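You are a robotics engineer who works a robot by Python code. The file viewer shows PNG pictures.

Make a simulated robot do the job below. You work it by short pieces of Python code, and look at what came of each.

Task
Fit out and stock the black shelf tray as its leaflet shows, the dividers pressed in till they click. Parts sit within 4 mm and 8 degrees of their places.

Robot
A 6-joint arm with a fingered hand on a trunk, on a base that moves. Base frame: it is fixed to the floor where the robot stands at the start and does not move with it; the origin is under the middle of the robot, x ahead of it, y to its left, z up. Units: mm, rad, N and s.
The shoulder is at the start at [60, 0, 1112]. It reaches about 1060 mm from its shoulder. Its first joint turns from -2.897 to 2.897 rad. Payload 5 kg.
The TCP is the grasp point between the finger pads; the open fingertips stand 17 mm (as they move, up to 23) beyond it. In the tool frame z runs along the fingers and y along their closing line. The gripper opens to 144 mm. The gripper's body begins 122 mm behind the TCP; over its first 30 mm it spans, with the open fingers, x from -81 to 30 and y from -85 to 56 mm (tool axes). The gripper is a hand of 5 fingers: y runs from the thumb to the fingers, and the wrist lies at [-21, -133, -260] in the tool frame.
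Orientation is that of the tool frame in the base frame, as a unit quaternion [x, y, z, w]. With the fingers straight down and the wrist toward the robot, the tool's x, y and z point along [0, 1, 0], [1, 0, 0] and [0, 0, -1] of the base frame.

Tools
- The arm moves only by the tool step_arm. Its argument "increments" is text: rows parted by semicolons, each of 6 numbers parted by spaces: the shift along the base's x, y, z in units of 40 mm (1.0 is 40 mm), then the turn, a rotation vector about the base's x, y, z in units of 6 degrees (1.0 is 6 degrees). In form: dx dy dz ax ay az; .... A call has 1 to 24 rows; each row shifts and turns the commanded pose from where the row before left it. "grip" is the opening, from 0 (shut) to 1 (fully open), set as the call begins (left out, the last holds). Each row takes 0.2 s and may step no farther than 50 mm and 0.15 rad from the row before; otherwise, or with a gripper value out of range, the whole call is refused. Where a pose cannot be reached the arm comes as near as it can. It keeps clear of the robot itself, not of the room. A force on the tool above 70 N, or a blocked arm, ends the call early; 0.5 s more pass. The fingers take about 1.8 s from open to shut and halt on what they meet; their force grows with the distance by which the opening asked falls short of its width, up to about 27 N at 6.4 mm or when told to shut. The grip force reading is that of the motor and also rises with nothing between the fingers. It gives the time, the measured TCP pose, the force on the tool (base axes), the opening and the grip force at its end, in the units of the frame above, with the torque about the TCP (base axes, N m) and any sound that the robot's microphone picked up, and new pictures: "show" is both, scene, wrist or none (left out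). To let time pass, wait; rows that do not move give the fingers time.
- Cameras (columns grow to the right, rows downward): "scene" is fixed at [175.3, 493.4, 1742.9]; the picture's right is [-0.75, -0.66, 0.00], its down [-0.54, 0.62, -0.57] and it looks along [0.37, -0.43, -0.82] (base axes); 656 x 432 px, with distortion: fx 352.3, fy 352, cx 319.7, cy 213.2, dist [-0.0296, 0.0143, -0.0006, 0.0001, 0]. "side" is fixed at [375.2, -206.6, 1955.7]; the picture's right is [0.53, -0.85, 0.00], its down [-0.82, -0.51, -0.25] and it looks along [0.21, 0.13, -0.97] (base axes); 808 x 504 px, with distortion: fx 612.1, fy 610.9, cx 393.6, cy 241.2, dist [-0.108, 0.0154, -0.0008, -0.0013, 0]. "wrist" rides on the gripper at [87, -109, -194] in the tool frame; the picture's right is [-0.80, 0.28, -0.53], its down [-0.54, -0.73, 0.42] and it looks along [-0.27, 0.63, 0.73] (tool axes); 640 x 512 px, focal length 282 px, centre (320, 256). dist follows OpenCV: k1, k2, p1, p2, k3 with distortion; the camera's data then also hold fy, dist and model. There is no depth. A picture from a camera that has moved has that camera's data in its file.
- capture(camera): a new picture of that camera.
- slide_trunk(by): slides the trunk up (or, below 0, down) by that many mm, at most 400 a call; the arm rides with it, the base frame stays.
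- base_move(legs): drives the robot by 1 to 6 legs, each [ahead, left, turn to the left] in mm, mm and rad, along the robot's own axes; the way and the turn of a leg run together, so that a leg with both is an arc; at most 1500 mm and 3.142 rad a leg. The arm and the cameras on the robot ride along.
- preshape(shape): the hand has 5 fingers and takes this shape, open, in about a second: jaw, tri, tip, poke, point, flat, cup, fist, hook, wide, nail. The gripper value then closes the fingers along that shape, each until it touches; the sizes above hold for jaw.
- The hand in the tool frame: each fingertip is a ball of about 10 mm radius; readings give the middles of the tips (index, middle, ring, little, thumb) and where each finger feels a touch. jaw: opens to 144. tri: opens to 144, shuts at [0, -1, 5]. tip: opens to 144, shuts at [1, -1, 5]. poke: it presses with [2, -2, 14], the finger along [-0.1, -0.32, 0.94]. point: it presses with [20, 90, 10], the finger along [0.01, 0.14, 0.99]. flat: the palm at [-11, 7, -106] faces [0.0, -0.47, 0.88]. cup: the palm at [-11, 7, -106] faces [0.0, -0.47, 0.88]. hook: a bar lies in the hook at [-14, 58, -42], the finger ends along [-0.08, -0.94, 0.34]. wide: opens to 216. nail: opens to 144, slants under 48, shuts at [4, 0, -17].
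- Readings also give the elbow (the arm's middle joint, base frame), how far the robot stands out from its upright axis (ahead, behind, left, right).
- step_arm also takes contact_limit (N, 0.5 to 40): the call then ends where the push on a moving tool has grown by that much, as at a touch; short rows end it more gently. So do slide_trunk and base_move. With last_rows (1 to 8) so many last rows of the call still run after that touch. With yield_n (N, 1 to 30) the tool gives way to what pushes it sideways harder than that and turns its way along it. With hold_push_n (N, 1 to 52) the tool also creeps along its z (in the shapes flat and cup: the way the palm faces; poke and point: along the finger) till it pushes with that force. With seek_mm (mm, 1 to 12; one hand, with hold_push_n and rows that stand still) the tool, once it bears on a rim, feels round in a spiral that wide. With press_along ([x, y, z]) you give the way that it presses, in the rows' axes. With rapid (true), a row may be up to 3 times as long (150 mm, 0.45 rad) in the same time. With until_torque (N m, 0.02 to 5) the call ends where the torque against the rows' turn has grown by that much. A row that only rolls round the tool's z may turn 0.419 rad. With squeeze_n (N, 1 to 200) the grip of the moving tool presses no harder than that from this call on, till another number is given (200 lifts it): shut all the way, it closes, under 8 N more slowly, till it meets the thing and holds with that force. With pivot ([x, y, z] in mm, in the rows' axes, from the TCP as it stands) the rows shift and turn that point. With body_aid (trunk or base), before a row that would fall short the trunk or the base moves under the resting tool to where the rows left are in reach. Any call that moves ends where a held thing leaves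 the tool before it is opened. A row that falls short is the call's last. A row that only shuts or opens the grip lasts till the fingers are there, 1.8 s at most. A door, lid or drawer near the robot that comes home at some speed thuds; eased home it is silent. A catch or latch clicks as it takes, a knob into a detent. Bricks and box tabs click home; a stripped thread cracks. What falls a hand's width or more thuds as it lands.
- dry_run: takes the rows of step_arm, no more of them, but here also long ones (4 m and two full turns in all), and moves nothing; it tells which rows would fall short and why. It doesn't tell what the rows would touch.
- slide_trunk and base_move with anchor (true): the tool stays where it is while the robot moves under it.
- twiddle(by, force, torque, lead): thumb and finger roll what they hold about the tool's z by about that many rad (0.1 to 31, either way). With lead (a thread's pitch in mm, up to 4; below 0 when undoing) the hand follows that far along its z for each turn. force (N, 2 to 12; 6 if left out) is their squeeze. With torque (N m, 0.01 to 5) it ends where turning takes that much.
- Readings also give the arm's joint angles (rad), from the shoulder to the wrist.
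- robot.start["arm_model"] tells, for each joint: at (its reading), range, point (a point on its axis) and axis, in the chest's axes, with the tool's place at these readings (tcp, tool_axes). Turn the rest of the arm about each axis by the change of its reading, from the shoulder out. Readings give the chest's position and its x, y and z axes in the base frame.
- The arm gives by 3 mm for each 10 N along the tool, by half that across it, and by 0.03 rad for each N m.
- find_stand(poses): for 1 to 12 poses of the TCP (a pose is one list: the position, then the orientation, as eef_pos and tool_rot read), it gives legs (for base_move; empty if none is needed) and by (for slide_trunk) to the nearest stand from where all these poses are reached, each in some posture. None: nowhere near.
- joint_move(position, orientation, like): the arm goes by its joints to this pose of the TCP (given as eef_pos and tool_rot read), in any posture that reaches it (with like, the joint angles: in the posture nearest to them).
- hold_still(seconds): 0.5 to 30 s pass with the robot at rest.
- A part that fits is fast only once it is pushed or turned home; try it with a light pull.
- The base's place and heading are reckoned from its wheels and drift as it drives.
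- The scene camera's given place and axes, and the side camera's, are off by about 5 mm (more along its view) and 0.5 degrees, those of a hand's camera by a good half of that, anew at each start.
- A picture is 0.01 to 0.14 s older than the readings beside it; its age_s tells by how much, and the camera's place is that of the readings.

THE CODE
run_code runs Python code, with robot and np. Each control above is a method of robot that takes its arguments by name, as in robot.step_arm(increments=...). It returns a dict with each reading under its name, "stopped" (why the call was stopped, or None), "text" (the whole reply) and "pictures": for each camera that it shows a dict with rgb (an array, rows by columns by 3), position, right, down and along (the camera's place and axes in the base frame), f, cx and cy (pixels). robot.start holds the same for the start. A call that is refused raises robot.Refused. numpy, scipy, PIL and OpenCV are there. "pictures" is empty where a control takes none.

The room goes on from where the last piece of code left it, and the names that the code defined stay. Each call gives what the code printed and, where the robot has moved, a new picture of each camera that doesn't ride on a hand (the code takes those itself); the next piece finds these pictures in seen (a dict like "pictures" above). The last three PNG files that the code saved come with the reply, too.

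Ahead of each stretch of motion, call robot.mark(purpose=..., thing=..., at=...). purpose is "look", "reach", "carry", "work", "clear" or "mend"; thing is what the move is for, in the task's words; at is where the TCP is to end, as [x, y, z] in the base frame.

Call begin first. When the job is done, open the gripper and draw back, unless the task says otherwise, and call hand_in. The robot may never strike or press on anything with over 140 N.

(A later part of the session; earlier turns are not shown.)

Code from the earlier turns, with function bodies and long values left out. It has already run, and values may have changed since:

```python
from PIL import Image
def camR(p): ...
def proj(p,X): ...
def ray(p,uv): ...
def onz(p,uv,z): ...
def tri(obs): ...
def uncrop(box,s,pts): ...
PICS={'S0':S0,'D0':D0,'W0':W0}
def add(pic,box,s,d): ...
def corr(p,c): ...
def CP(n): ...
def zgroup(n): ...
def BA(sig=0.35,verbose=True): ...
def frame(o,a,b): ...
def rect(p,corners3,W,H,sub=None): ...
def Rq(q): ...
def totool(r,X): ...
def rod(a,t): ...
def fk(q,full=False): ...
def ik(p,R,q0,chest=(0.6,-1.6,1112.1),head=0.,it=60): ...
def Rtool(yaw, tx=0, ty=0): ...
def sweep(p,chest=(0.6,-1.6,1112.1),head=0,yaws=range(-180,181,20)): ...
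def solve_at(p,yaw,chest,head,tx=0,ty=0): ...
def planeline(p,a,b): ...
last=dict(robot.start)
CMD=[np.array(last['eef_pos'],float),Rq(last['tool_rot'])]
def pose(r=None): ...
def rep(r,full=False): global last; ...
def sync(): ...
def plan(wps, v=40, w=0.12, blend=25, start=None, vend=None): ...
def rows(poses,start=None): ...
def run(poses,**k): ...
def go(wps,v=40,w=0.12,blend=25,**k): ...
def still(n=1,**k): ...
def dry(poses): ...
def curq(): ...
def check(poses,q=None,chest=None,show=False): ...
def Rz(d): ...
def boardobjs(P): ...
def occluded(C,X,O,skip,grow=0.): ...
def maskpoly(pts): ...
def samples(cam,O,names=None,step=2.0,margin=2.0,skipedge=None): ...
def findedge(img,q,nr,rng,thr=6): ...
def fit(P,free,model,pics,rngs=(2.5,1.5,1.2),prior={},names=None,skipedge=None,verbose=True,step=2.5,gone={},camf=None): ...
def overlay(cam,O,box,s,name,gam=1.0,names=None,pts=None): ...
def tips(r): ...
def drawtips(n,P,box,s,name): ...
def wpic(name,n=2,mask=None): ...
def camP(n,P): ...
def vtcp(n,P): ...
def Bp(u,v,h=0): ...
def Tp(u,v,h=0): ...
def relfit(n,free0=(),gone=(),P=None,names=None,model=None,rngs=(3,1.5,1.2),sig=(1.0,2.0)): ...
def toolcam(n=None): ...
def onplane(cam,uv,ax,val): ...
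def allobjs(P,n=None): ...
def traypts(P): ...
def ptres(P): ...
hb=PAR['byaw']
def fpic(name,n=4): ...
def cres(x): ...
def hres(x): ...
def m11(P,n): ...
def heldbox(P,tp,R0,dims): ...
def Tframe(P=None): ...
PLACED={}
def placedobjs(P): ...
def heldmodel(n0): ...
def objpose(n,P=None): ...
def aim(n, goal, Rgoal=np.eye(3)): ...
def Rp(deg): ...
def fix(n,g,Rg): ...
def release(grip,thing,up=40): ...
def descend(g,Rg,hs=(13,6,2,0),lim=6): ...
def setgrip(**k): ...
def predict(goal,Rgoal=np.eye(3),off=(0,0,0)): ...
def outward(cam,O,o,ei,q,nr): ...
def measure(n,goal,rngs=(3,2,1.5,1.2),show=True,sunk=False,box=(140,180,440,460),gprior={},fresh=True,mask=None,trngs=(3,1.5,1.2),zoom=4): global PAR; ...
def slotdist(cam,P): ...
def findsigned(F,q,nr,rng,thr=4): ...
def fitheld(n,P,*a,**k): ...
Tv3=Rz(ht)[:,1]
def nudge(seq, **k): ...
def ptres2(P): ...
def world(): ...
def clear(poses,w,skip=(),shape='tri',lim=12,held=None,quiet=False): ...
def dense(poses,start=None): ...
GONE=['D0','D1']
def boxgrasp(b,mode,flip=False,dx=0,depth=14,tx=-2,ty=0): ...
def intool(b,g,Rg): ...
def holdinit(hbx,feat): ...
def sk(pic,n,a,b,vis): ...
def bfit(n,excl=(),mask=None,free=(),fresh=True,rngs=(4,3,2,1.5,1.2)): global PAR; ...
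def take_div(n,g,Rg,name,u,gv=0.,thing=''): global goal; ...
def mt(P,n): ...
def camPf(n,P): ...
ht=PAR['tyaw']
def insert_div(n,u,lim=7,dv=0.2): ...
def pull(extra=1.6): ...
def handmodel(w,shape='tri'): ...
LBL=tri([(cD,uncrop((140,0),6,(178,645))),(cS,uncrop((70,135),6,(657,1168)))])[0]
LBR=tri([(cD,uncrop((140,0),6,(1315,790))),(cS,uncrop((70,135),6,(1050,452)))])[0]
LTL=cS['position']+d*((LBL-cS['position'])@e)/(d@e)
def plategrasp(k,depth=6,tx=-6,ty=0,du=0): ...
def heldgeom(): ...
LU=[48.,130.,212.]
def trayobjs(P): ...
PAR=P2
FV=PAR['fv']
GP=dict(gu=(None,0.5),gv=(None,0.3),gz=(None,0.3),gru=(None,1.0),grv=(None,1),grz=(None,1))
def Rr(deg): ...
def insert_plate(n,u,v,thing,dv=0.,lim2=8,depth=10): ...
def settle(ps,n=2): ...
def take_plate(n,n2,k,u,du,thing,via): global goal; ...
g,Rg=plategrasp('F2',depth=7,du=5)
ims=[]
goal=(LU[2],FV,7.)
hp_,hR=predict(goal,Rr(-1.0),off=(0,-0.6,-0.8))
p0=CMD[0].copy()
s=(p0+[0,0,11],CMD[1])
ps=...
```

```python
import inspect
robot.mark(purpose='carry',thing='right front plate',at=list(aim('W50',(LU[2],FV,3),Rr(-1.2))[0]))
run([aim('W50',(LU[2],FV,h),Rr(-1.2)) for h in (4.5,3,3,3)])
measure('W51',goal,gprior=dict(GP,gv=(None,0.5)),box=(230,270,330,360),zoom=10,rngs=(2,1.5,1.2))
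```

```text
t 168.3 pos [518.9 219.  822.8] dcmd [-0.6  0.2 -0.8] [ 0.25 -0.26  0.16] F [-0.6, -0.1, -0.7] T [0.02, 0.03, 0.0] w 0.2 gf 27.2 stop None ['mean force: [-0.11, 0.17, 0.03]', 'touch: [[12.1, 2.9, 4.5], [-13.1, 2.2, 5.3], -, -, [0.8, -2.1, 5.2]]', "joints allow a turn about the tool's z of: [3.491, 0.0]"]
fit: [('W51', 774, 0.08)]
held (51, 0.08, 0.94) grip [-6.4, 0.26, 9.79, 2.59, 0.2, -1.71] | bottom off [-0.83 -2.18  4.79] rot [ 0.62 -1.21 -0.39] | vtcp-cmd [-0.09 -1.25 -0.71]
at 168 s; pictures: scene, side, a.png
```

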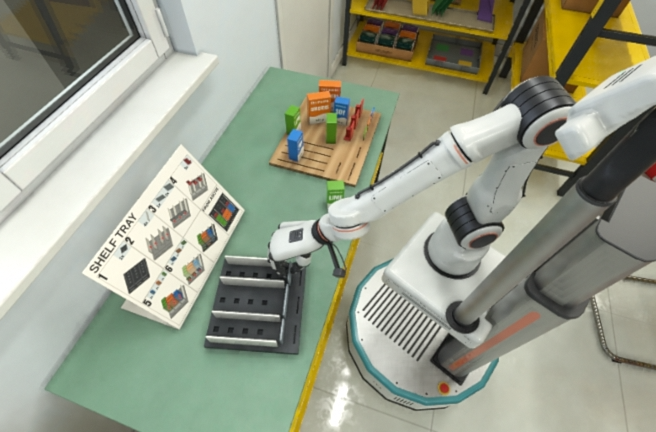

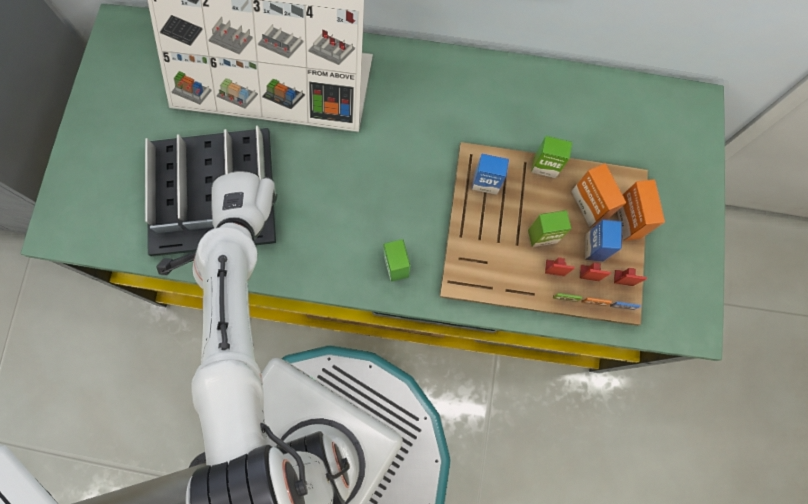

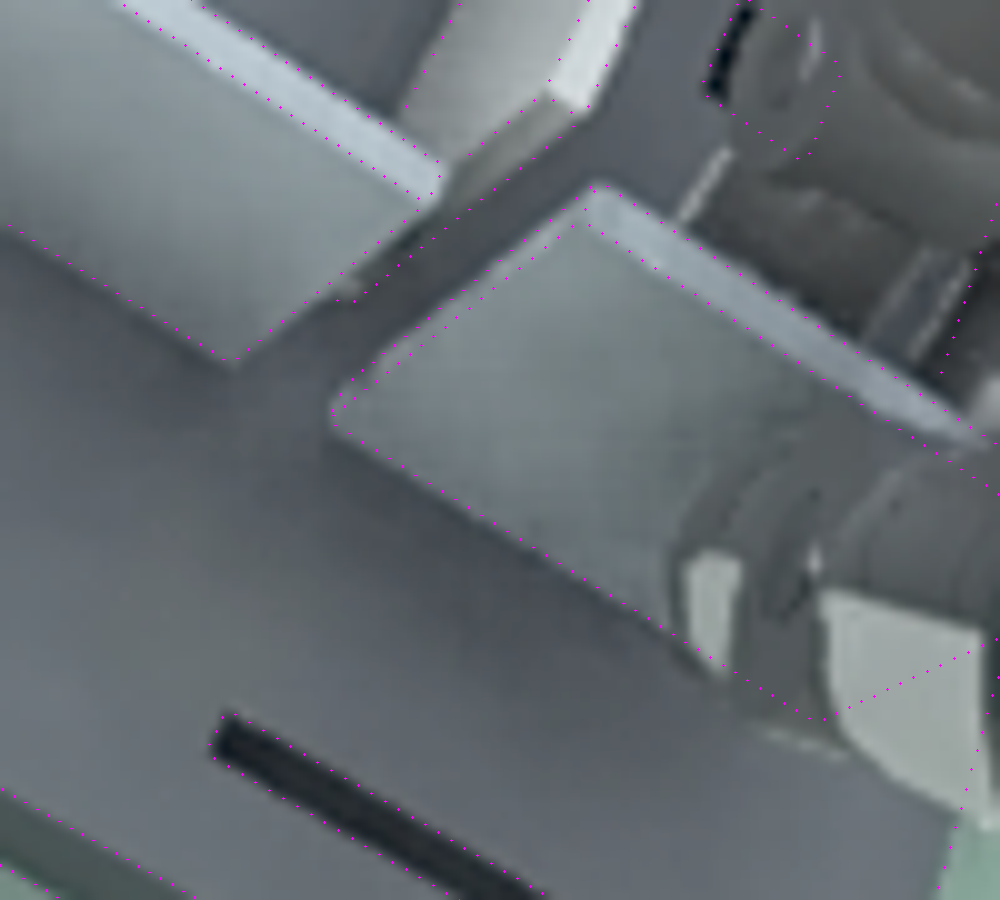

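```python
run([aim('W51',(LU[2],FV,h),Rr(-1.2)) for h in (3.2,2.5,2.5)])
measure('W52',goal,gprior=dict(GP,gv=(None,0.5)),box=(230,270,330,360),zoom=10,rngs=(2,1.5,1.2))
```

```text
t 169.0 pos [521.2 219.8 820.7] dcmd [-0.9  0.  -0.7] [ 0.18 -0.05  0.33] F [-0.3, 1.2, 0.4] T [0.01, -0.01, 0.01] w 0.2 gf 26.7 stop None ['touch: [[11.0, 1.9, 3.5], [-12.9, 1.6, 5.5], -, -, [0.6, -1.8, 4.0]]', "joints allow a turn about the tool's z of: [3.491, 0.0]"]
fit: [('W52', 780, 0.08)]
held (77, 0.06, 0.94) grip [-5.87, 0.47, 9.93, 1.97, 0.47, -2.25] | bottom off [-0.17 -0.44  2.76] rot [-0.56 -1.06 -0.44] | vtcp-cmd [-0.57 -0.92 -0.59]
at 169 s; pictures: scene, side, a.png
```

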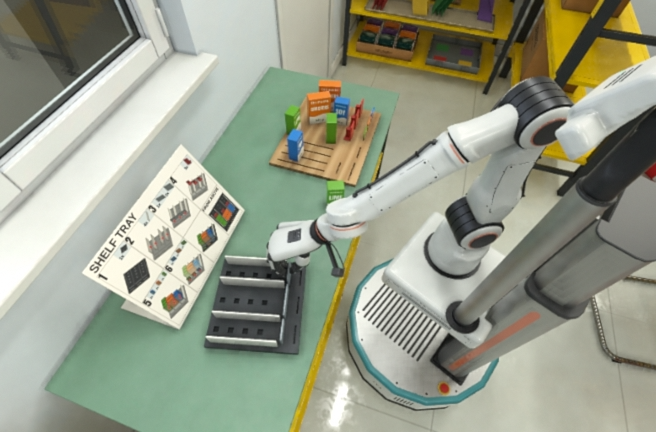

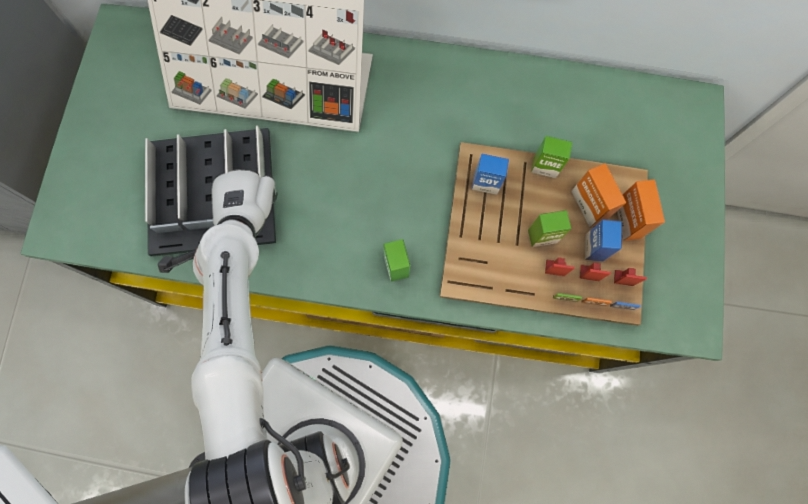

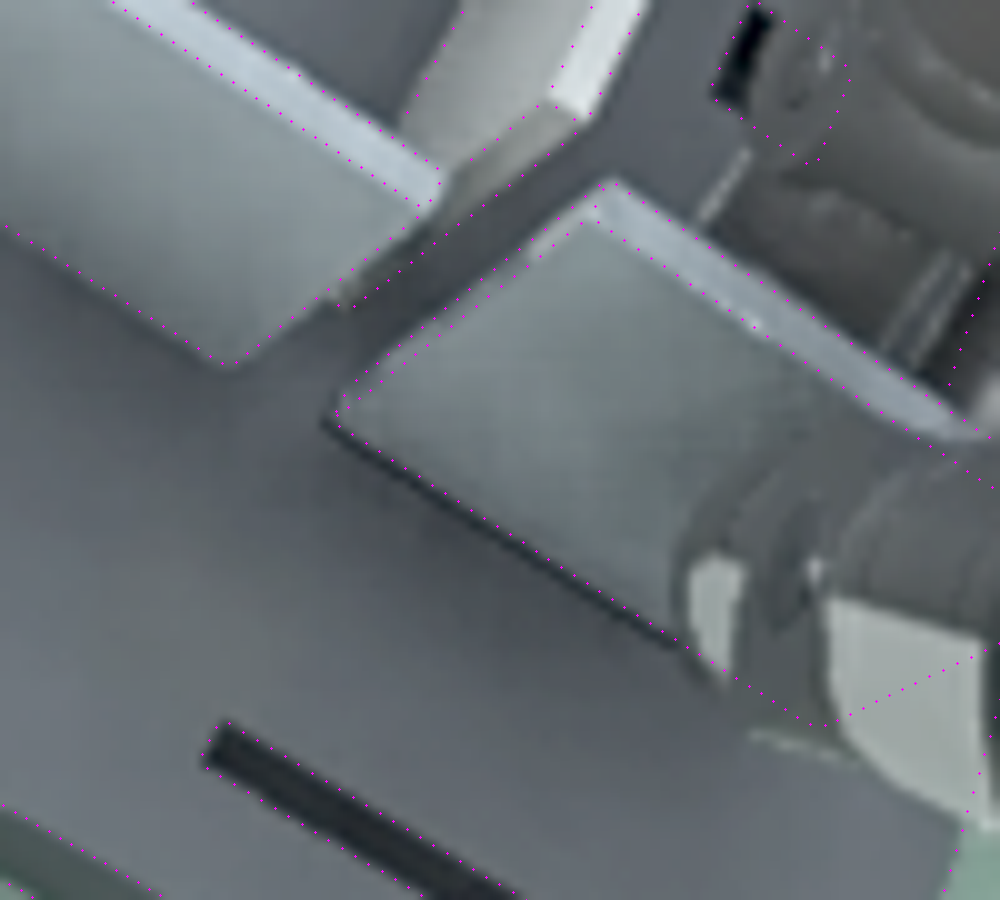

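```python
r=insert_plate('W52',LU[2],FV,'right front plate')
measure('W53',goal,sunk=True,gprior=dict(GP,gv=(None,0.5)),box=(230,250,330,340),zoom=10,rngs=(2,1.5,1.2))
```

```text
t 170.3 pos [523.1 218.6 814. ] dcmd [ 0.4 -0.5 -1.5] [ 0.36 -0.03  0.39] F [1.2, 0.3, 0.0] T [0.02, -0.04, 0.03] w 0.2 gf 27.3 stop None ['touch: [[10.9, 3.0, 4.7], [-13.5, 2.1, 5.1], -, -, [-0.2, -2.5, 3.6]]', "joints allow a turn about the tool's z of: [3.665, 0.0]"]
t 171.9 pos [521.2 219.8 807.5] dcmd [-1.5  0.7  3.5] [ 0.36 -0.03  0.39] F [-0.7, 0.8, 0.5] T [0.04, 0.0, 0.02] w 0.2 gf 27.1 stop stopped in row 5: the force on the tool changed by as much as was asked; the commanded pose now lies on the row's line, as far along as the tool got ['touch: [[10.7, 3.1, 3.9], [-12.3, 1.0, 5.4], -, -, [-0.5, -1.8, 4.2]]', "joints allow a turn about the tool's z of: [3.665, 0.0]", "stopped in row 5: the force on the tool changed by as much as was asked; the commanded pose now lies on the row's line, as far along as the tool got"]
fit: [('W53', 787, 0.07)]
held (40, 0.07, 0.9) grip [-5.82, 0.48, 9.96, 2.5, 0.16, -2.8] | bottom off [ 0.59  0.36 -9.99] rot [ 0.39 -0.13 -0.45] | vtcp-cmd [ 1.21 -1.91  0.37]
at 172 s; pictures: scene, side, a.png
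```

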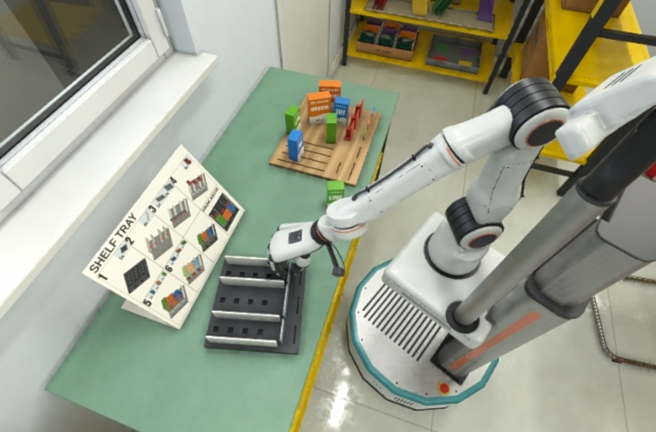

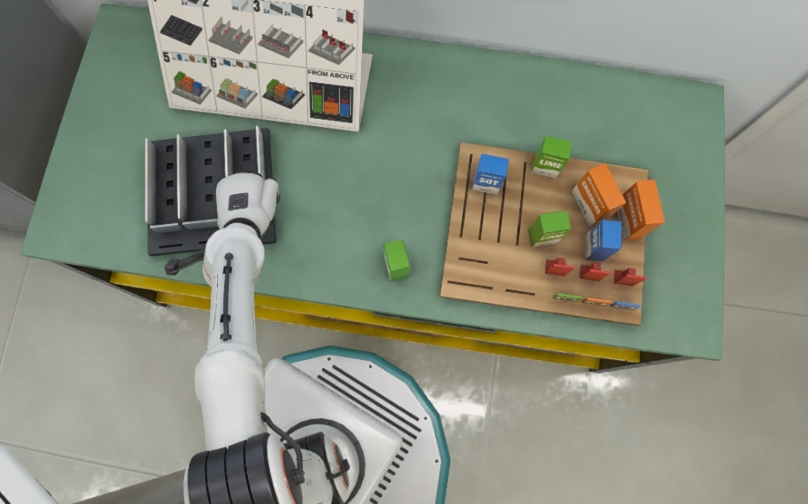

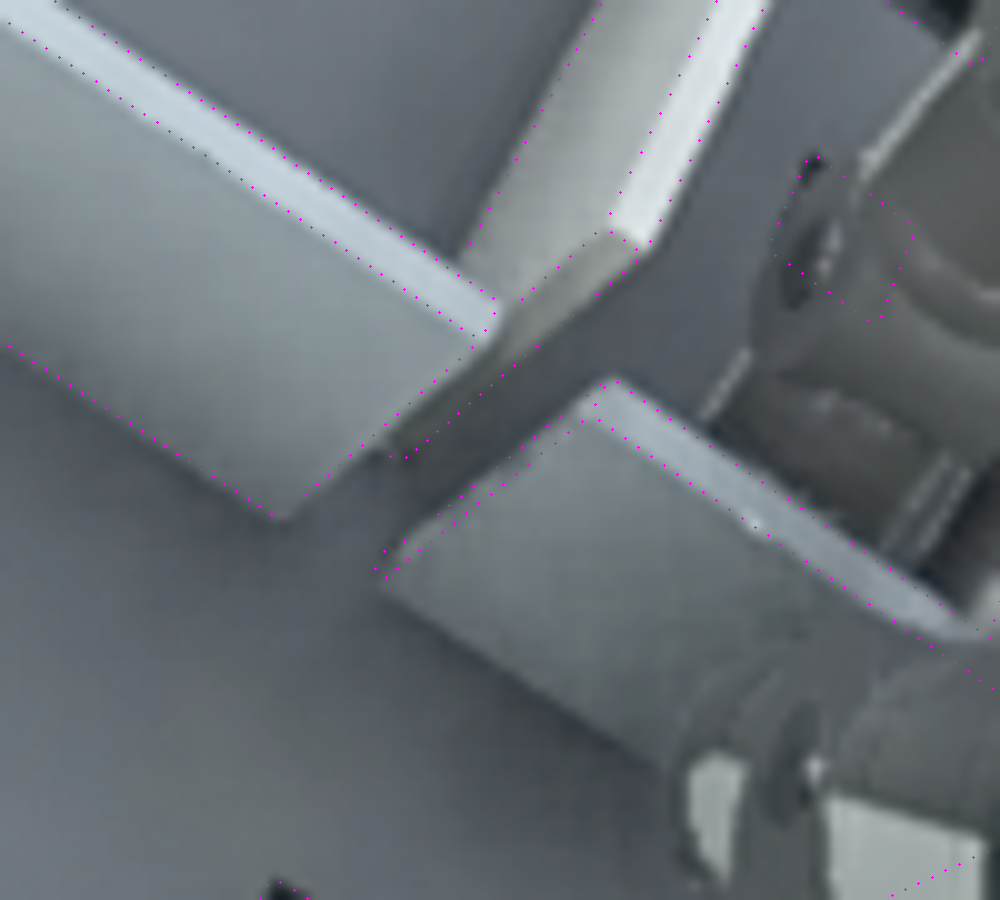

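```python
PLACED['pf2']=(LU[2],FV,56,4,39.3)
release(0.09,'right front plate')
print(sorted(PICS))
```

```text
t 173.4 pos [521.1 220.1 807.5] dcmd [-0.1  0.3  0. ] [-0.26  0.25 -0.11] F [0.2, -0.6, 0.3] T [0.0, -0.01, 0.01] w 12.9 gf 0.1 stop None ['mean force: [-0.03, 0.09, 0.86]', "joints allow a turn about the tool's z of: [3.665, 0.0]"]
['D0', 'D11', 'D21', 'D39', 'S0', 'S21', 'S39', 'W0', 'W1', 'W10', 'W11', 'W12', 'W13', 'W14', 'W15', 'W16', 'W17', 'W18', 'W19', 'W2', 'W20', 'W21', 'W22', 'W23', 'W24', 'W25', 'W26', 'W27', 'W28', 'W29', 'W3', 'W30', 'W31', 'W32', 'W33', 'W34', 'W35', 'W36', 'W37', 'W38', 'W39', 'W4', 'W40', 'W41', 'W42', 'W43', 'W44', 'W45', 'W46', 'W47', 'W48', 'W49', 'W5', 'W50', 'W51', 'W52', 'W53', 'W6', 'W7', 'W8', 'W9']
at 173 s; pictures: scene, side
```

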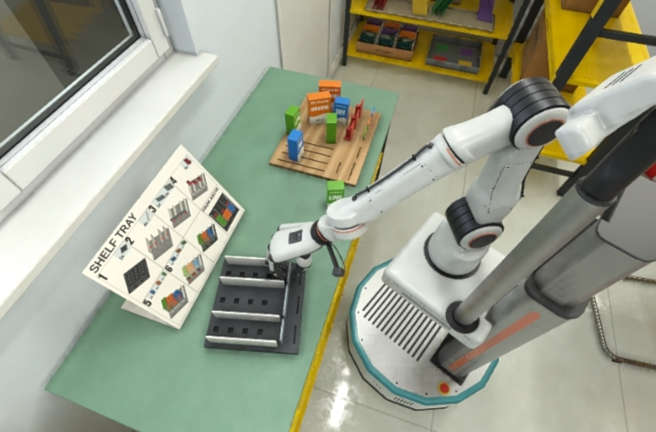

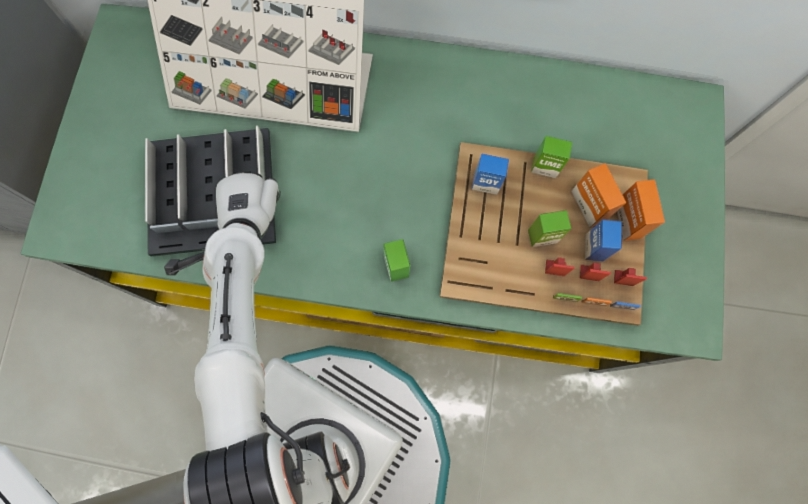

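```python
rowsP=[]
for n in sorted(PICS,key=lambda s:(s[0],int(s[1:]))):
    try: cam=camP(n,PAR)
    except Exception as e: print(n,e); continue
    X=np.array([Bp(u,85,35) for u in (220,290,360)])
    q=proj(cam,X); d=np.linalg.norm(X-cam['position'],axis=1); z=(X-cam['position'])@cam['along']
    H,W_=cam['rgb'].shape[:2]
    ok=(q[:,0]>0)&(q[:,0]<W_)&(q[:,1]>0)&(q[:,1]<H)&(z>0)
    if ok.any(): print(n,np.round(q).tolist(),np.round(d), 'cam in board frame',np.round((cam['position']-Bp(0,0,0))@Rz(PAR['byaw'])))
```

```text
D0 [[559.0, 266.0], [594.0, 271.0], [629.0, 276.0]] [1219. 1237. 1258.] cam in board frame [ -55. -212. 1185.]
D11 [[559.0, 266.0], [594.0, 271.0], [629.0, 276.0]] [1219. 1237. 1258.] cam in board frame [ -55. -212. 1185.]
D21 [[559.0, 266.0], [594.0, 271.0], [629.0, 276.0]] [1219. 1237. 1258.] cam in board frame [ -55. -212. 1185.]
D39 [[559.0, 266.0], [594.0, 271.0], [629.0, 276.0]] [1219. 1237. 1258.] cam in board frame [ -55. -212. 1185.]
S0 [[349.0, 130.0], [354.0, 119.0], [359.0, 108.0]] [1379. 1431. 1484.] cam in board frame [-783. -127.  957.]
S21 [[349.0, 130.0], [354.0, 119.0], [359.0, 108.0]] [1379. 1431. 1484.] cam in board frame [-783. -127.  957.]
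S39 [[349.0, 130.0], [354.0, 119.0], [359.0, 108.0]] [1379. 1431. 1484.] cam in board frame [-783. -127.  957.]
W0 [[327.0, 152.0], [353.0, 164.0], [376.0, 175.0]] [644. 675. 712.] cam in board frame [ -39. -396.  375.]
W1 [[233.0, 134.0], [271.0, 151.0], [305.0, 165.0]] [538. 551. 572.] cam in board frame [ 157. -327.  375.]
W2 [[246.0, 281.0], [281.0, 266.0], [310.0, 254.0]] [452. 488. 530.] cam in board frame [ 18.   4. 432.]
W3 [[336.0, 299.0], [344.0, 273.0], [351.0, 250.0]] [576. 616. 660.] cam in board frame [-84. 308. 470.]
W4 [[384.0, 273.0], [390.0, 244.0], [394.0, 219.0]] [478. 525. 577.] cam in board frame [-83. 306. 331.]
W5 [[384.0, 273.0], [390.0, 243.0], [394.0, 219.0]] [478. 525. 577.] cam in board frame [-83. 307. 331.]
W6 [[416.0, 252.0], [419.0, 222.0], [422.0, 196.0]] [436. 488. 543.] cam in board frame [-84. 303. 260.]
W7 [[424.0, 247.0], [426.0, 216.0], [428.0, 191.0]] [430. 482. 538.] cam in board frame [-86. 302. 245.]
W8 [[424.0, 246.0], [427.0, 216.0], [429.0, 190.0]] [430. 482. 539.] cam in board frame [-86. 302. 245.]
W9 [[410.0, 254.0], [409.0, 226.0], [408.0, 205.0]] [441. 496. 555.] cam in board frame [-115.  303.  220.]
W10 [[377.0, 276.0], [379.0, 249.0], [381.0, 227.0]] [474. 526. 581.] cam in board frame [-115.  303.  289.]
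W11 [[421.0, 165.0], [424.0, 160.0], [426.0, 156.0]] [1024. 1092. 1160.] cam in board frame [-773.  187.  262.]
W12 [[446.0, 149.0], [448.0, 144.0], [451.0, 140.0]] [1014. 1082. 1151.] cam in board frame [-768.  185.  241.]
W13 [[452.0, 154.0], [455.0, 149.0], [457.0, 145.0]] [1011. 1080. 1148.] cam in board frame [-764.  188.  244.]
W14 [[452.0, 154.0], [454.0, 149.0], [457.0, 144.0]] [1013. 1081. 1150.] cam in board frame [-767.  185.  239.]
W15 [[459.0, 149.0], [462.0, 144.0], [464.0, 140.0]] [1007. 1076. 1144.] cam in board frame [-763.  178.  233.]
W16 [[459.0, 149.0], [462.0, 144.0], [464.0, 140.0]] [1007. 1075. 1144.] cam in board frame [-763.  178.  233.]
W17 [[399.0, 282.0], [399.0, 251.0], [398.0, 227.0]] [424. 476. 532.] cam in board frame [-76. 303. 246.]
W18 [[446.0, 163.0], [448.0, 157.0], [451.0, 152.0]] [ 955. 1023. 1091.] cam in board frame [-703.  204.  250.]
W19 [[437.0, 161.0], [439.0, 156.0], [441.0, 151.0]] [ 956. 1024. 1092.] cam in board frame [-706.  212.  236.]
W20 [[441.0, 161.0], [443.0, 155.0], [445.0, 150.0]] [ 955. 1023. 1091.] cam in board frame [-707.  208.  229.]
W21 [[445.0, 155.0], [448.0, 150.0], [449.0, 145.0]] [ 951. 1019. 1088.] cam in board frame [-704.  201.  227.]
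W22 [[358.0, 311.0], [347.0, 266.0], [336.0, 227.0]] [409. 429. 459.] cam in board frame [135. 364. 322.]
W23 [[387.0, 203.0], [401.0, 191.0], [412.0, 182.0]] [520. 582. 646.] cam in board frame [-238.   86.  281.]
W24 [[399.0, 302.0], [398.0, 267.0], [398.0, 239.0]] [401. 449. 503.] cam in board frame [-41. 305. 245.]
W25 [[436.0, 181.0], [439.0, 174.0], [441.0, 168.0]] [ 873.  940. 1007.] cam in board frame [-611.  237.  256.]
W26 [[436.0, 180.0], [438.0, 173.0], [440.0, 167.0]] [ 871.  938. 1006.] cam in board frame [-614.  233.  236.]
W27 [[442.0, 179.0], [444.0, 172.0], [446.0, 166.0]] [ 868.  935. 1003.] cam in board frame [-613.  226.  230.]
W28 [[446.0, 176.0], [448.0, 170.0], [449.0, 164.0]] [ 866.  933. 1001.] cam in board frame [-613.  222.  226.]
W29 [[406.0, 329.0], [405.0, 288.0], [404.0, 257.0]] [382. 426. 477.] cam in board frame [ -0. 317. 244.]
W30 [[421.0, 323.0], [417.0, 282.0], [415.0, 250.0]] [372. 418. 469.] cam in board frame [ -2. 317. 224.]
W31 [[430.0, 205.0], [432.0, 197.0], [434.0, 190.0]] [829. 895. 962.] cam in board frame [-558.  287.  239.]
W32 [[435.0, 203.0], [437.0, 195.0], [439.0, 188.0]] [824. 891. 957.] cam in board frame [-558.  288.  218.]
W33 [[442.0, 203.0], [444.0, 195.0], [445.0, 188.0]] [822. 889. 956.] cam in board frame [-559.  280.  211.]
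W34 [[445.0, 201.0], [446.0, 193.0], [448.0, 186.0]] [821. 887. 955.] cam in board frame [-559.  277.  210.]
W35 [[270.0, 270.0], [277.0, 226.0], [283.0, 190.0]] [351. 391. 438.] cam in board frame [ 46. 186. 323.]
W36 [[401.0, 286.0], [403.0, 252.0], [404.0, 225.0]] [452. 497. 547.] cam in board frame [-48. 338. 297.]
W37 [[428.0, 395.0], [471.0, 421.0], [509.0, 443.0]] [354. 406. 464.] cam in board frame [-32. -50. 243.]
W38 [[446.0, 388.0], [490.0, 415.0], [529.0, 440.0]] [335. 390. 448.] cam in board frame [-27. -52. 215.]
W43 [[422.0, 349.0], [462.0, 375.0], [497.0, 398.0]] [372. 421. 475.] cam in board frame [ -24. -102.  244.]
W44 [[442.0, 343.0], [482.0, 370.0], [518.0, 394.0]] [358. 409. 465.] cam in board frame [ -25. -101.  218.]
W48 [[360.0, 313.0], [406.0, 343.0], [447.0, 369.0]] [317. 355. 402.] cam in board frame [ 70. -99. 245.]
W49 [[378.0, 296.0], [425.0, 329.0], [467.0, 358.0]] [298. 338. 387.] cam in board frame [  73. -102.  215.]
at 173 s; pictures: none, as the robot has not moved
```

```python
def around(n,X,half,s,gam=0.8):
    cam=camP(n,PAR); q=proj(cam,np.array([X]))[0]; b=(int(q[0]-half),int(q[1]-half),int(q[0]+half),int(q[1]+half))
    img=(255*(cam['rgb']/255.)**gam).astype(np.uint8)
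    return Image.fromarray(img).crop(b).resize((2*half*s,2*half*s),Image.BICUBIC),b
ims=[around(n,Bp(270,85,35),60,5)[0] for n in ('W35','W2','W49','W38')]
M=Image.new('RGB',(1200,1200))
for i,im in enumerate(ims): M.paste(im,((i%2)*600,(i//2)*600))
M.save('a.png')
ims=[around(n,Bp(270,85,35),60,5)[0] for n in ('W22','W30','W23','W1')]
M=Image.new('RGB',(1200,1200))
for i,im in enumerate(ims): M.paste(im,((i%2)*600,(i//2)*600))
M.save('b.png')
```

```text
at 173 s; pictures: a.png, b.png
```

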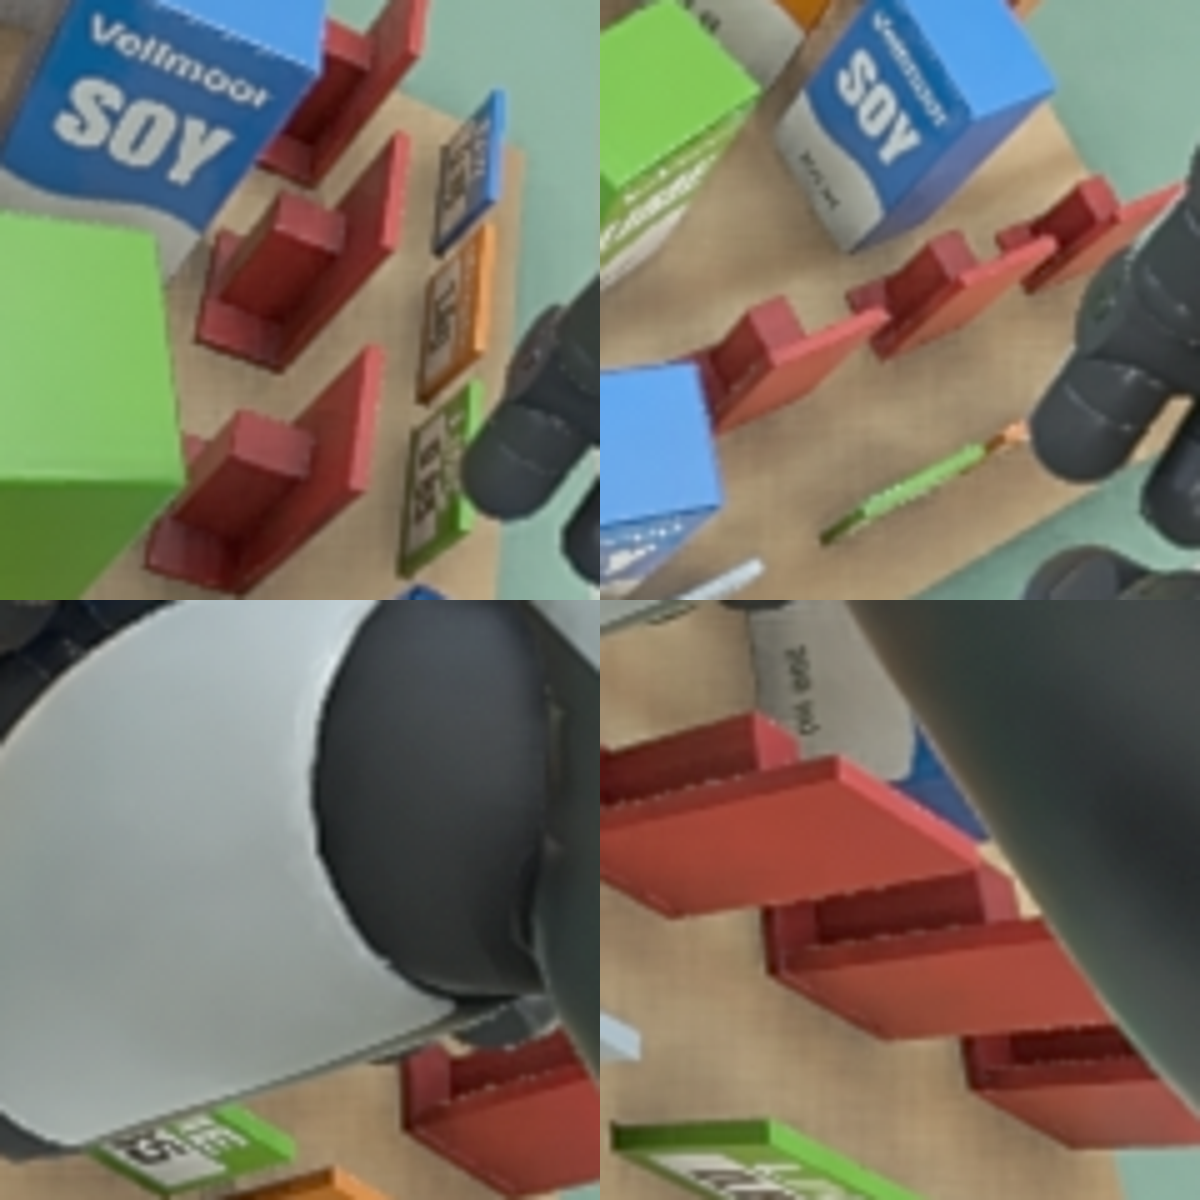

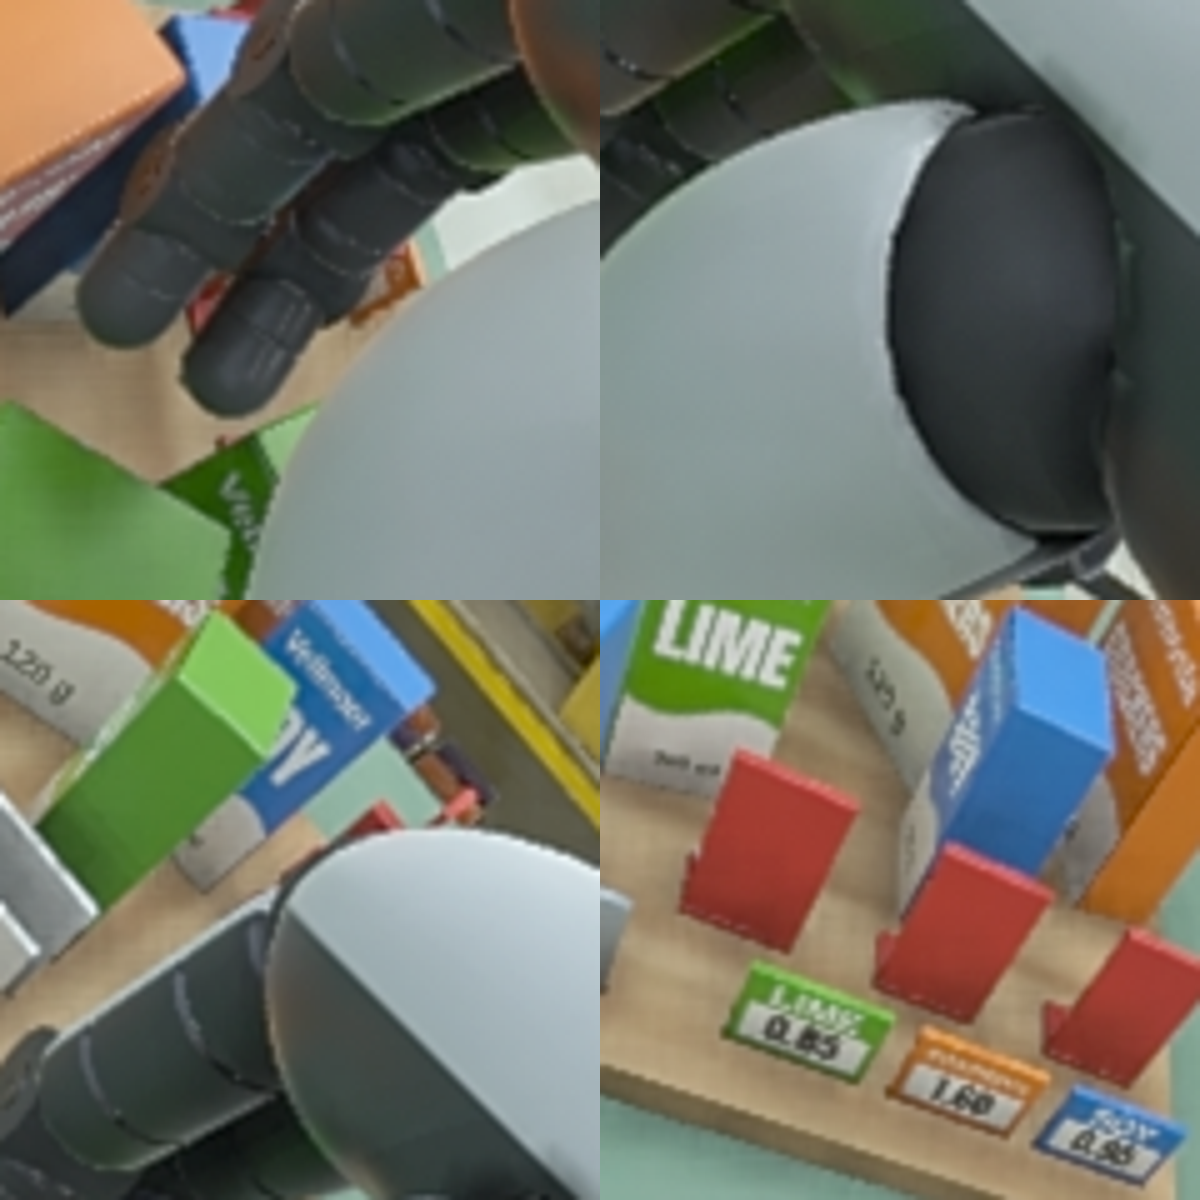

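```python
print({k:round(float(PAR[k]),2) for k in ['Pu0','Pu1','Pu2','Pv','Pw','Pt','Ph','bz','tz','hs','hv','hp','lane','tW']})
PAR.update(pRw=16.,pRd=20.,pRh=54.,pFd=26.,pFh=5.)
def pusherparts(P,o,R,pre):
    # o: point on the floor under the plate's middle; R: axes (u,v,z)
    def cu(v0,v1,w,z0,z1): return (o+R@np.array([0,(v0+v1)/2,(z0+z1)/2]),R,np.array([w,v1-v0,z1-z0])/2)
    t=P['Pt']/2
    return {pre:cu(-t,t,P['Pw'],0,P['Ph']),pre+'r':cu(t,t+P['pRd'],P['pRw'],P['pFh'],P['pRh']),pre+'f':cu(t,t+P['pFd'],P['Pw'],0,P['pFh'])}
_bo=boardobjs
def bo2(P,n=None):
    O=_bo(P); R=Rz(P['byaw']); o=np.array([P['bx'],P['by'],P['bz']])
    for i in range(3): O.update(pusherparts(P,o+R@np.array([P[f'Pu{i}'],P['Pv'],0]),R,f'P{i}'))
    return O
O={k:v for k,v in bo2(PAR).items() if k[0] in 'PL' or k in ('G3','B2')}
overlay(camP('W35',PAR),O,(230,160,330,305),8,'a.png',0.7)
```

```text
{'Pu0': 220.0, 'Pu1': 290.0, 'Pu2': 360.0, 'Pv': 78.07, 'Pw': 40.0, 'Pt': 5.0, 'Ph': 69.37, 'bz': 776.63, 'tz': 778.77, 'hs': 14.53, 'hv': 107.18, 'hp': 40.0, 'lane': 82.0, 'tW': 260.0}
at 173 s; pictures: a.png
```

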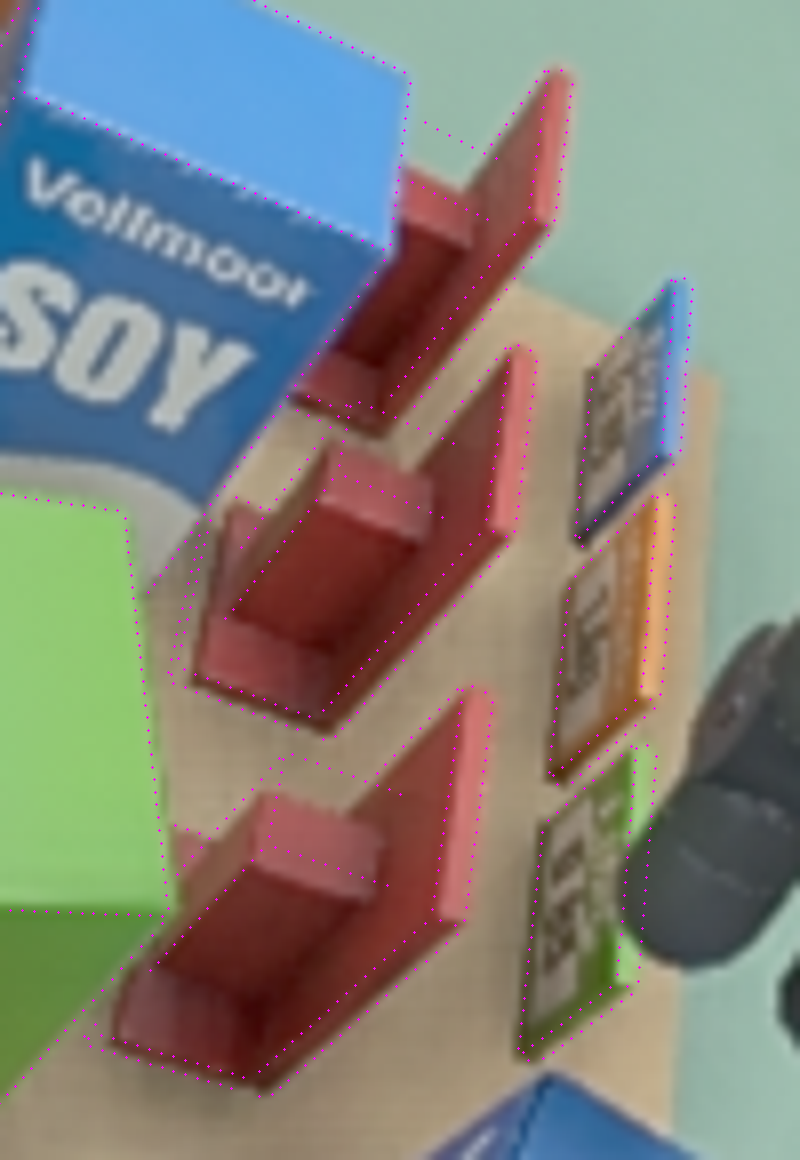

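```python
Q=dict(PAR); Q.update(pRw=12.,pRd=18.,pRh=46.,pFd=20.,pFh=4.)
pics=['W35','W2','W38','W1','W37','W44','W48']
gone={n:('G2','B1','D0','D1','D2','D3','F0','F1') for n in pics}
ek=[f'e{n}_{i}' for n in pics for i in range(6)]
for k in ek: Q.setdefault(k,0.)
nm=[k for k in bo2(Q) if k[0] in 'PL' or k in('B2','G3','board')]
pr={k:(None,0.7 if int(k[-1])<3 else 1.5) for k in ek}
Q=fit(Q,['pRw','pRd','pRh','pFd','pFh','Ph','Pt']+ek,bo2,pics,rngs=(2,1.5,1.2,1.0),prior=pr,names=nm,gone=gone,step=1.5)
print({k:round(float(Q[k]),2) for k in ['pRw','pRd','pRh','pFd','pFh','Ph','Pt']})
O={k:v for k,v in bo2(Q).items() if k[0] in 'PL' or k in ('G3','B2')}
overlay(camP('W35',Q),O,(230,160,330,305),8,'a.png',0.7)
overlay(camP('W38',Q),O,(420,355,550,465),8,'b.png',0.7)
overlay(camP('W2',Q),O,(225,230,335,305),10,'c.png',0.7)
```

```text
fit: [('W35', 1334, 0.27), ('W2', 987, 0.14), ('W38', 1412, 0.21), ('W1', 1267, 0.15), ('W37', 1473, 0.19), ('W44', 1140, 0.14), ('W48', 1082, 0.1)]
{'pRw': 13.39, 'pRd': 19.45, 'pRh': 44.46, 'pFd': 22.93, 'pFh': 3.62, 'Ph': 69.32, 'Pt': 4.74}
at 173 s; pictures: a.png, b.png, c.png
```

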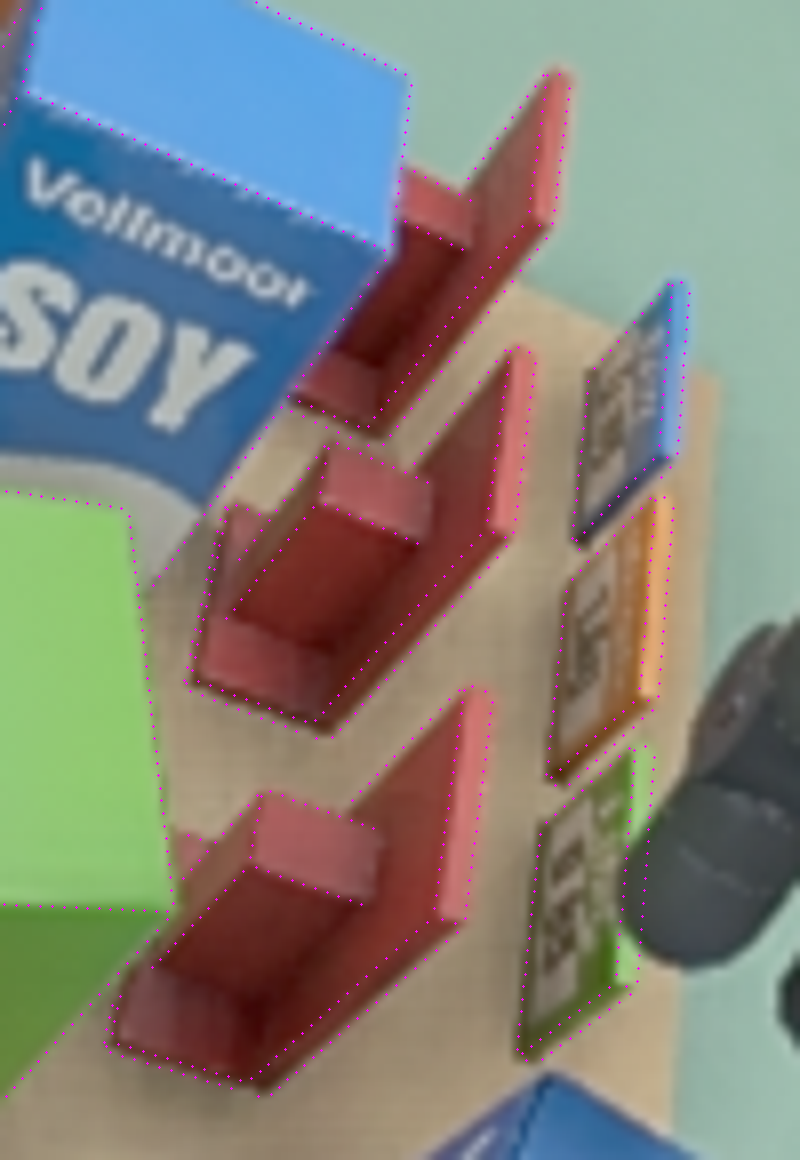

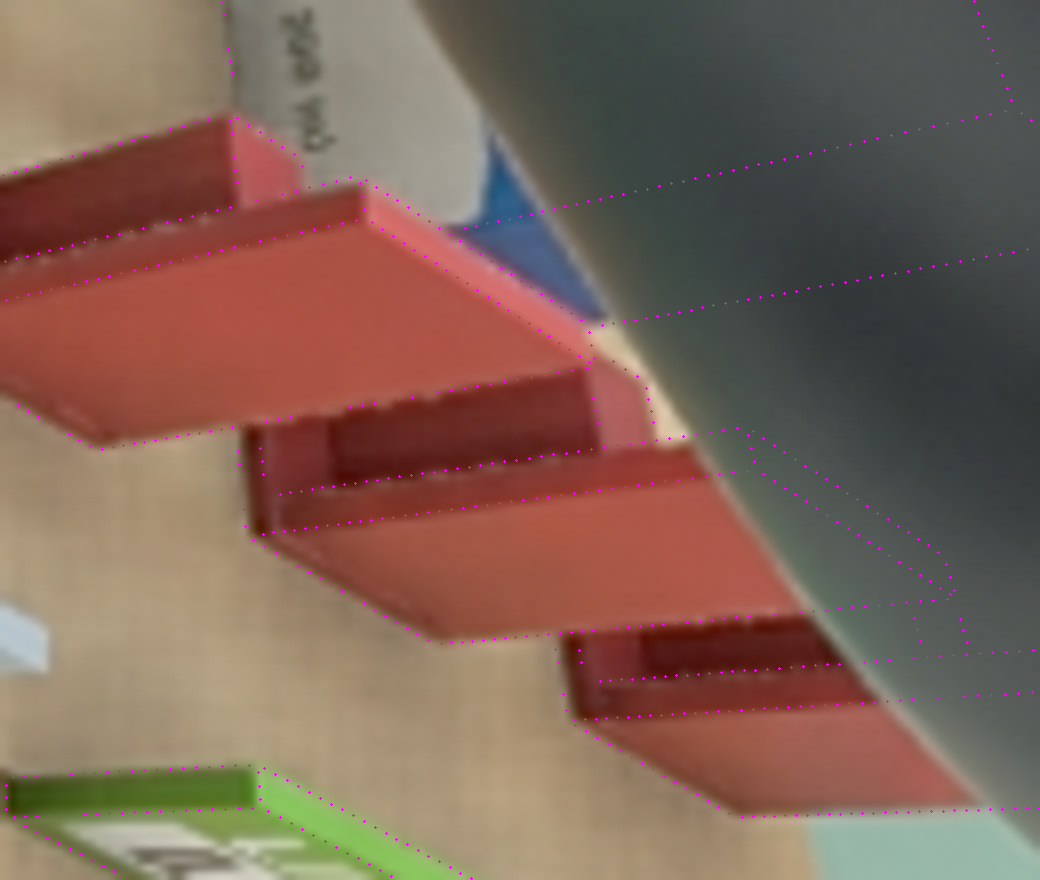

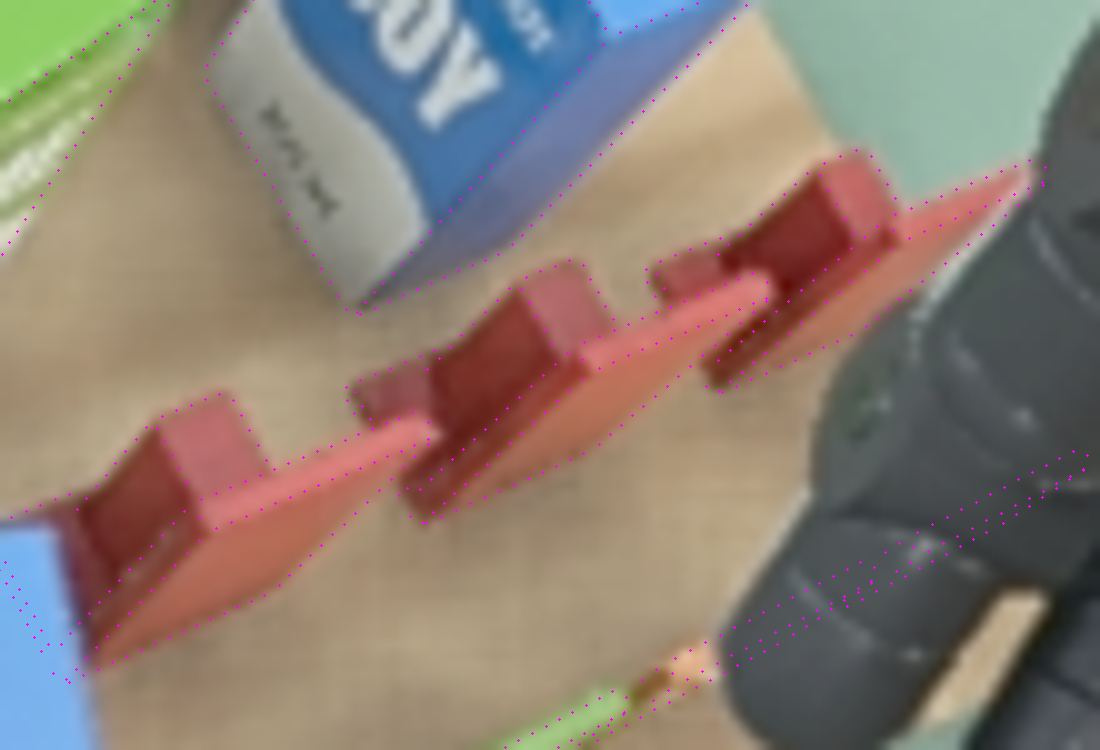

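```python
PAR.update(pRw=13.7,pRd=19.7,pRh=44.5,pFd=23.,pFh=3.7)
def boardobjs(P): return bo2(P)
print(GONE, CMD[0], last.get('fingertips') or [k for k in last])
print(last['text'])
Rg=Rtool(hb,8,0); g=Bp(360,PAR['Pv'],69.4-11)-Rg@np.array([1,-1,5.])
print(g); clear((g,Rg),50,shape='tip',lim=25)
Rg=Rtool(hb,0,0); g=Bp(360,PAR['Pv'],69.4-11)-Rg@np.array([1,-1,5.])
print(g); clear((g,Rg),50,shape='tip',lim=25)
```

```text
['D0', 'D1', 'G2', 'D2', 'D3', 'F0', 'F1', 'F2'] [521.2 219.8 807.5] [[12.8, 16.0, 5.2], [-13.1, 17.0, 7.3], [-34.2, -9.3, -81.3], [-52.6, -10.8, -91.6], [-0.5, -18.2, 4.1]]
time_s: 173.4
eef_pos: [521.1, 220.1, 807.5]
tool_rot: [0.422, 0.906, 0.026, 0.014]
force: [0.2, -0.6, 0.3]
mean force: [-0.03, 0.09, 0.86]
ft_torque: [0.0, -0.01, 0.01]
gripper_width: 12.9
grip_force: 0.1
shape: tri
fingertips: [[12.8, 16.0, 5.2], [-13.1, 17.0, 7.3], [-34.2, -9.3, -81.3], [-52.6, -10.8, -91.6], [-0.5, -18.2, 4.1]]
joint angles: [-0.871, -0.033, 0.0, 2.407, -1.073, 0.152, 1.122]
elbow: [219.2, -134.0, 1328.2]
joints allow a turn about the tool's z of: [3.665, 0.0]
trunk travel left (down, up): [-382.0, 208.0]
robot x, y, heading: [141.6, -153.8, -0.001]
stands out: [457.0, 319.0, 429.0, 319.0]
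chest position: [141.6, -152.9, 972.1]
chest axes: [[1.0, -0.0002, -0.0002], [0.0002, 1.0, -0.0012], [0.0002, 0.0012, 1.0]]
[ 804.3  -483.72  839.84]
clearance {'P1': (5.1, 'thumb0', 0), 'P2': (3.3, 'thumb0', 0), 'P2r': (20.1, 'index0', 0)}
[ 804.03 -483.09  840.03]
clearance {'P1': (2.3, 'thumb0', 0), 'P2': (4.6, 'thumb0', 0), 'P1r': (22.4, 'thumb0', 0), 'P2r': (21.9, 'thumb0', 0)}
at 173 s; pictures: none, as the robot has not moved
```

```python
Rg=Rtool(hb,7,0); g=Bp(360,PAR['Pv'],69.4-11)-Rg@np.array([1,-1,5.])
robot.mark(purpose='clear',thing='right front plate',at=list(Tp(240,45,110)))
p0=CMD[0].copy()
ps1=plan([(p0+[0,0,45],None),(Tp(240,45,115),Rtool(ht+82,-2,0))],v=44,blend=15)
q=check(ps1); clear(dense(ps1)[3:],13,lim=10); clear(ps1[-1],144,shape='tip',lim=40)
ps2=plan([(Bp(-100,100,160),Rtool(-5,0,0)),(Bp(300,60,160),Rtool(hb+5,5,0)),(g+[0,0,70],Rg),(g+[0,0,32],Rg)],v=47,blend=25,start=ps1[-1])
check(ps2,q); clear(dense(ps2),100,shape='tip',lim=30); clear(dense(ps2),52,shape='tip',lim=30)
```

```text
4 rows; max err 0.0 max dq [0.   0.06 0.04 0.29 0.14 0.31] min|q5| 0.15 end [-0.87 -0.19  2.3  -0.67  0.51  0.66]
clearance {'pd3': (4.9, 'middle0', 0), 'pf2': (5.2, 'index0', 0)}
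clearance {}
18 rows; max err 0.0 max dq [0.1  0.14 0.15 0.03 0.07 0.04] min|q5| 0.51 end [ 0.43  0.5   1.46 -0.73  0.98  0.74]
clearance {'P1': (19.5, 'thumb0', 71), 'B2': (28.3, 'thumb0', 71), 'pd3': (6.3, 'index0', 0)}
clearance {'P1': (20.4, 'thumb0', 71), 'P2': (13.3, 'index0', 71), 'B2': (29.6, 'thumb0', 71), 'pd3': (6.4, 'index0', 0), 'pf2': (23.6, 'index0', 0)}
at 173 s; pictures: none, as the robot has not moved
```

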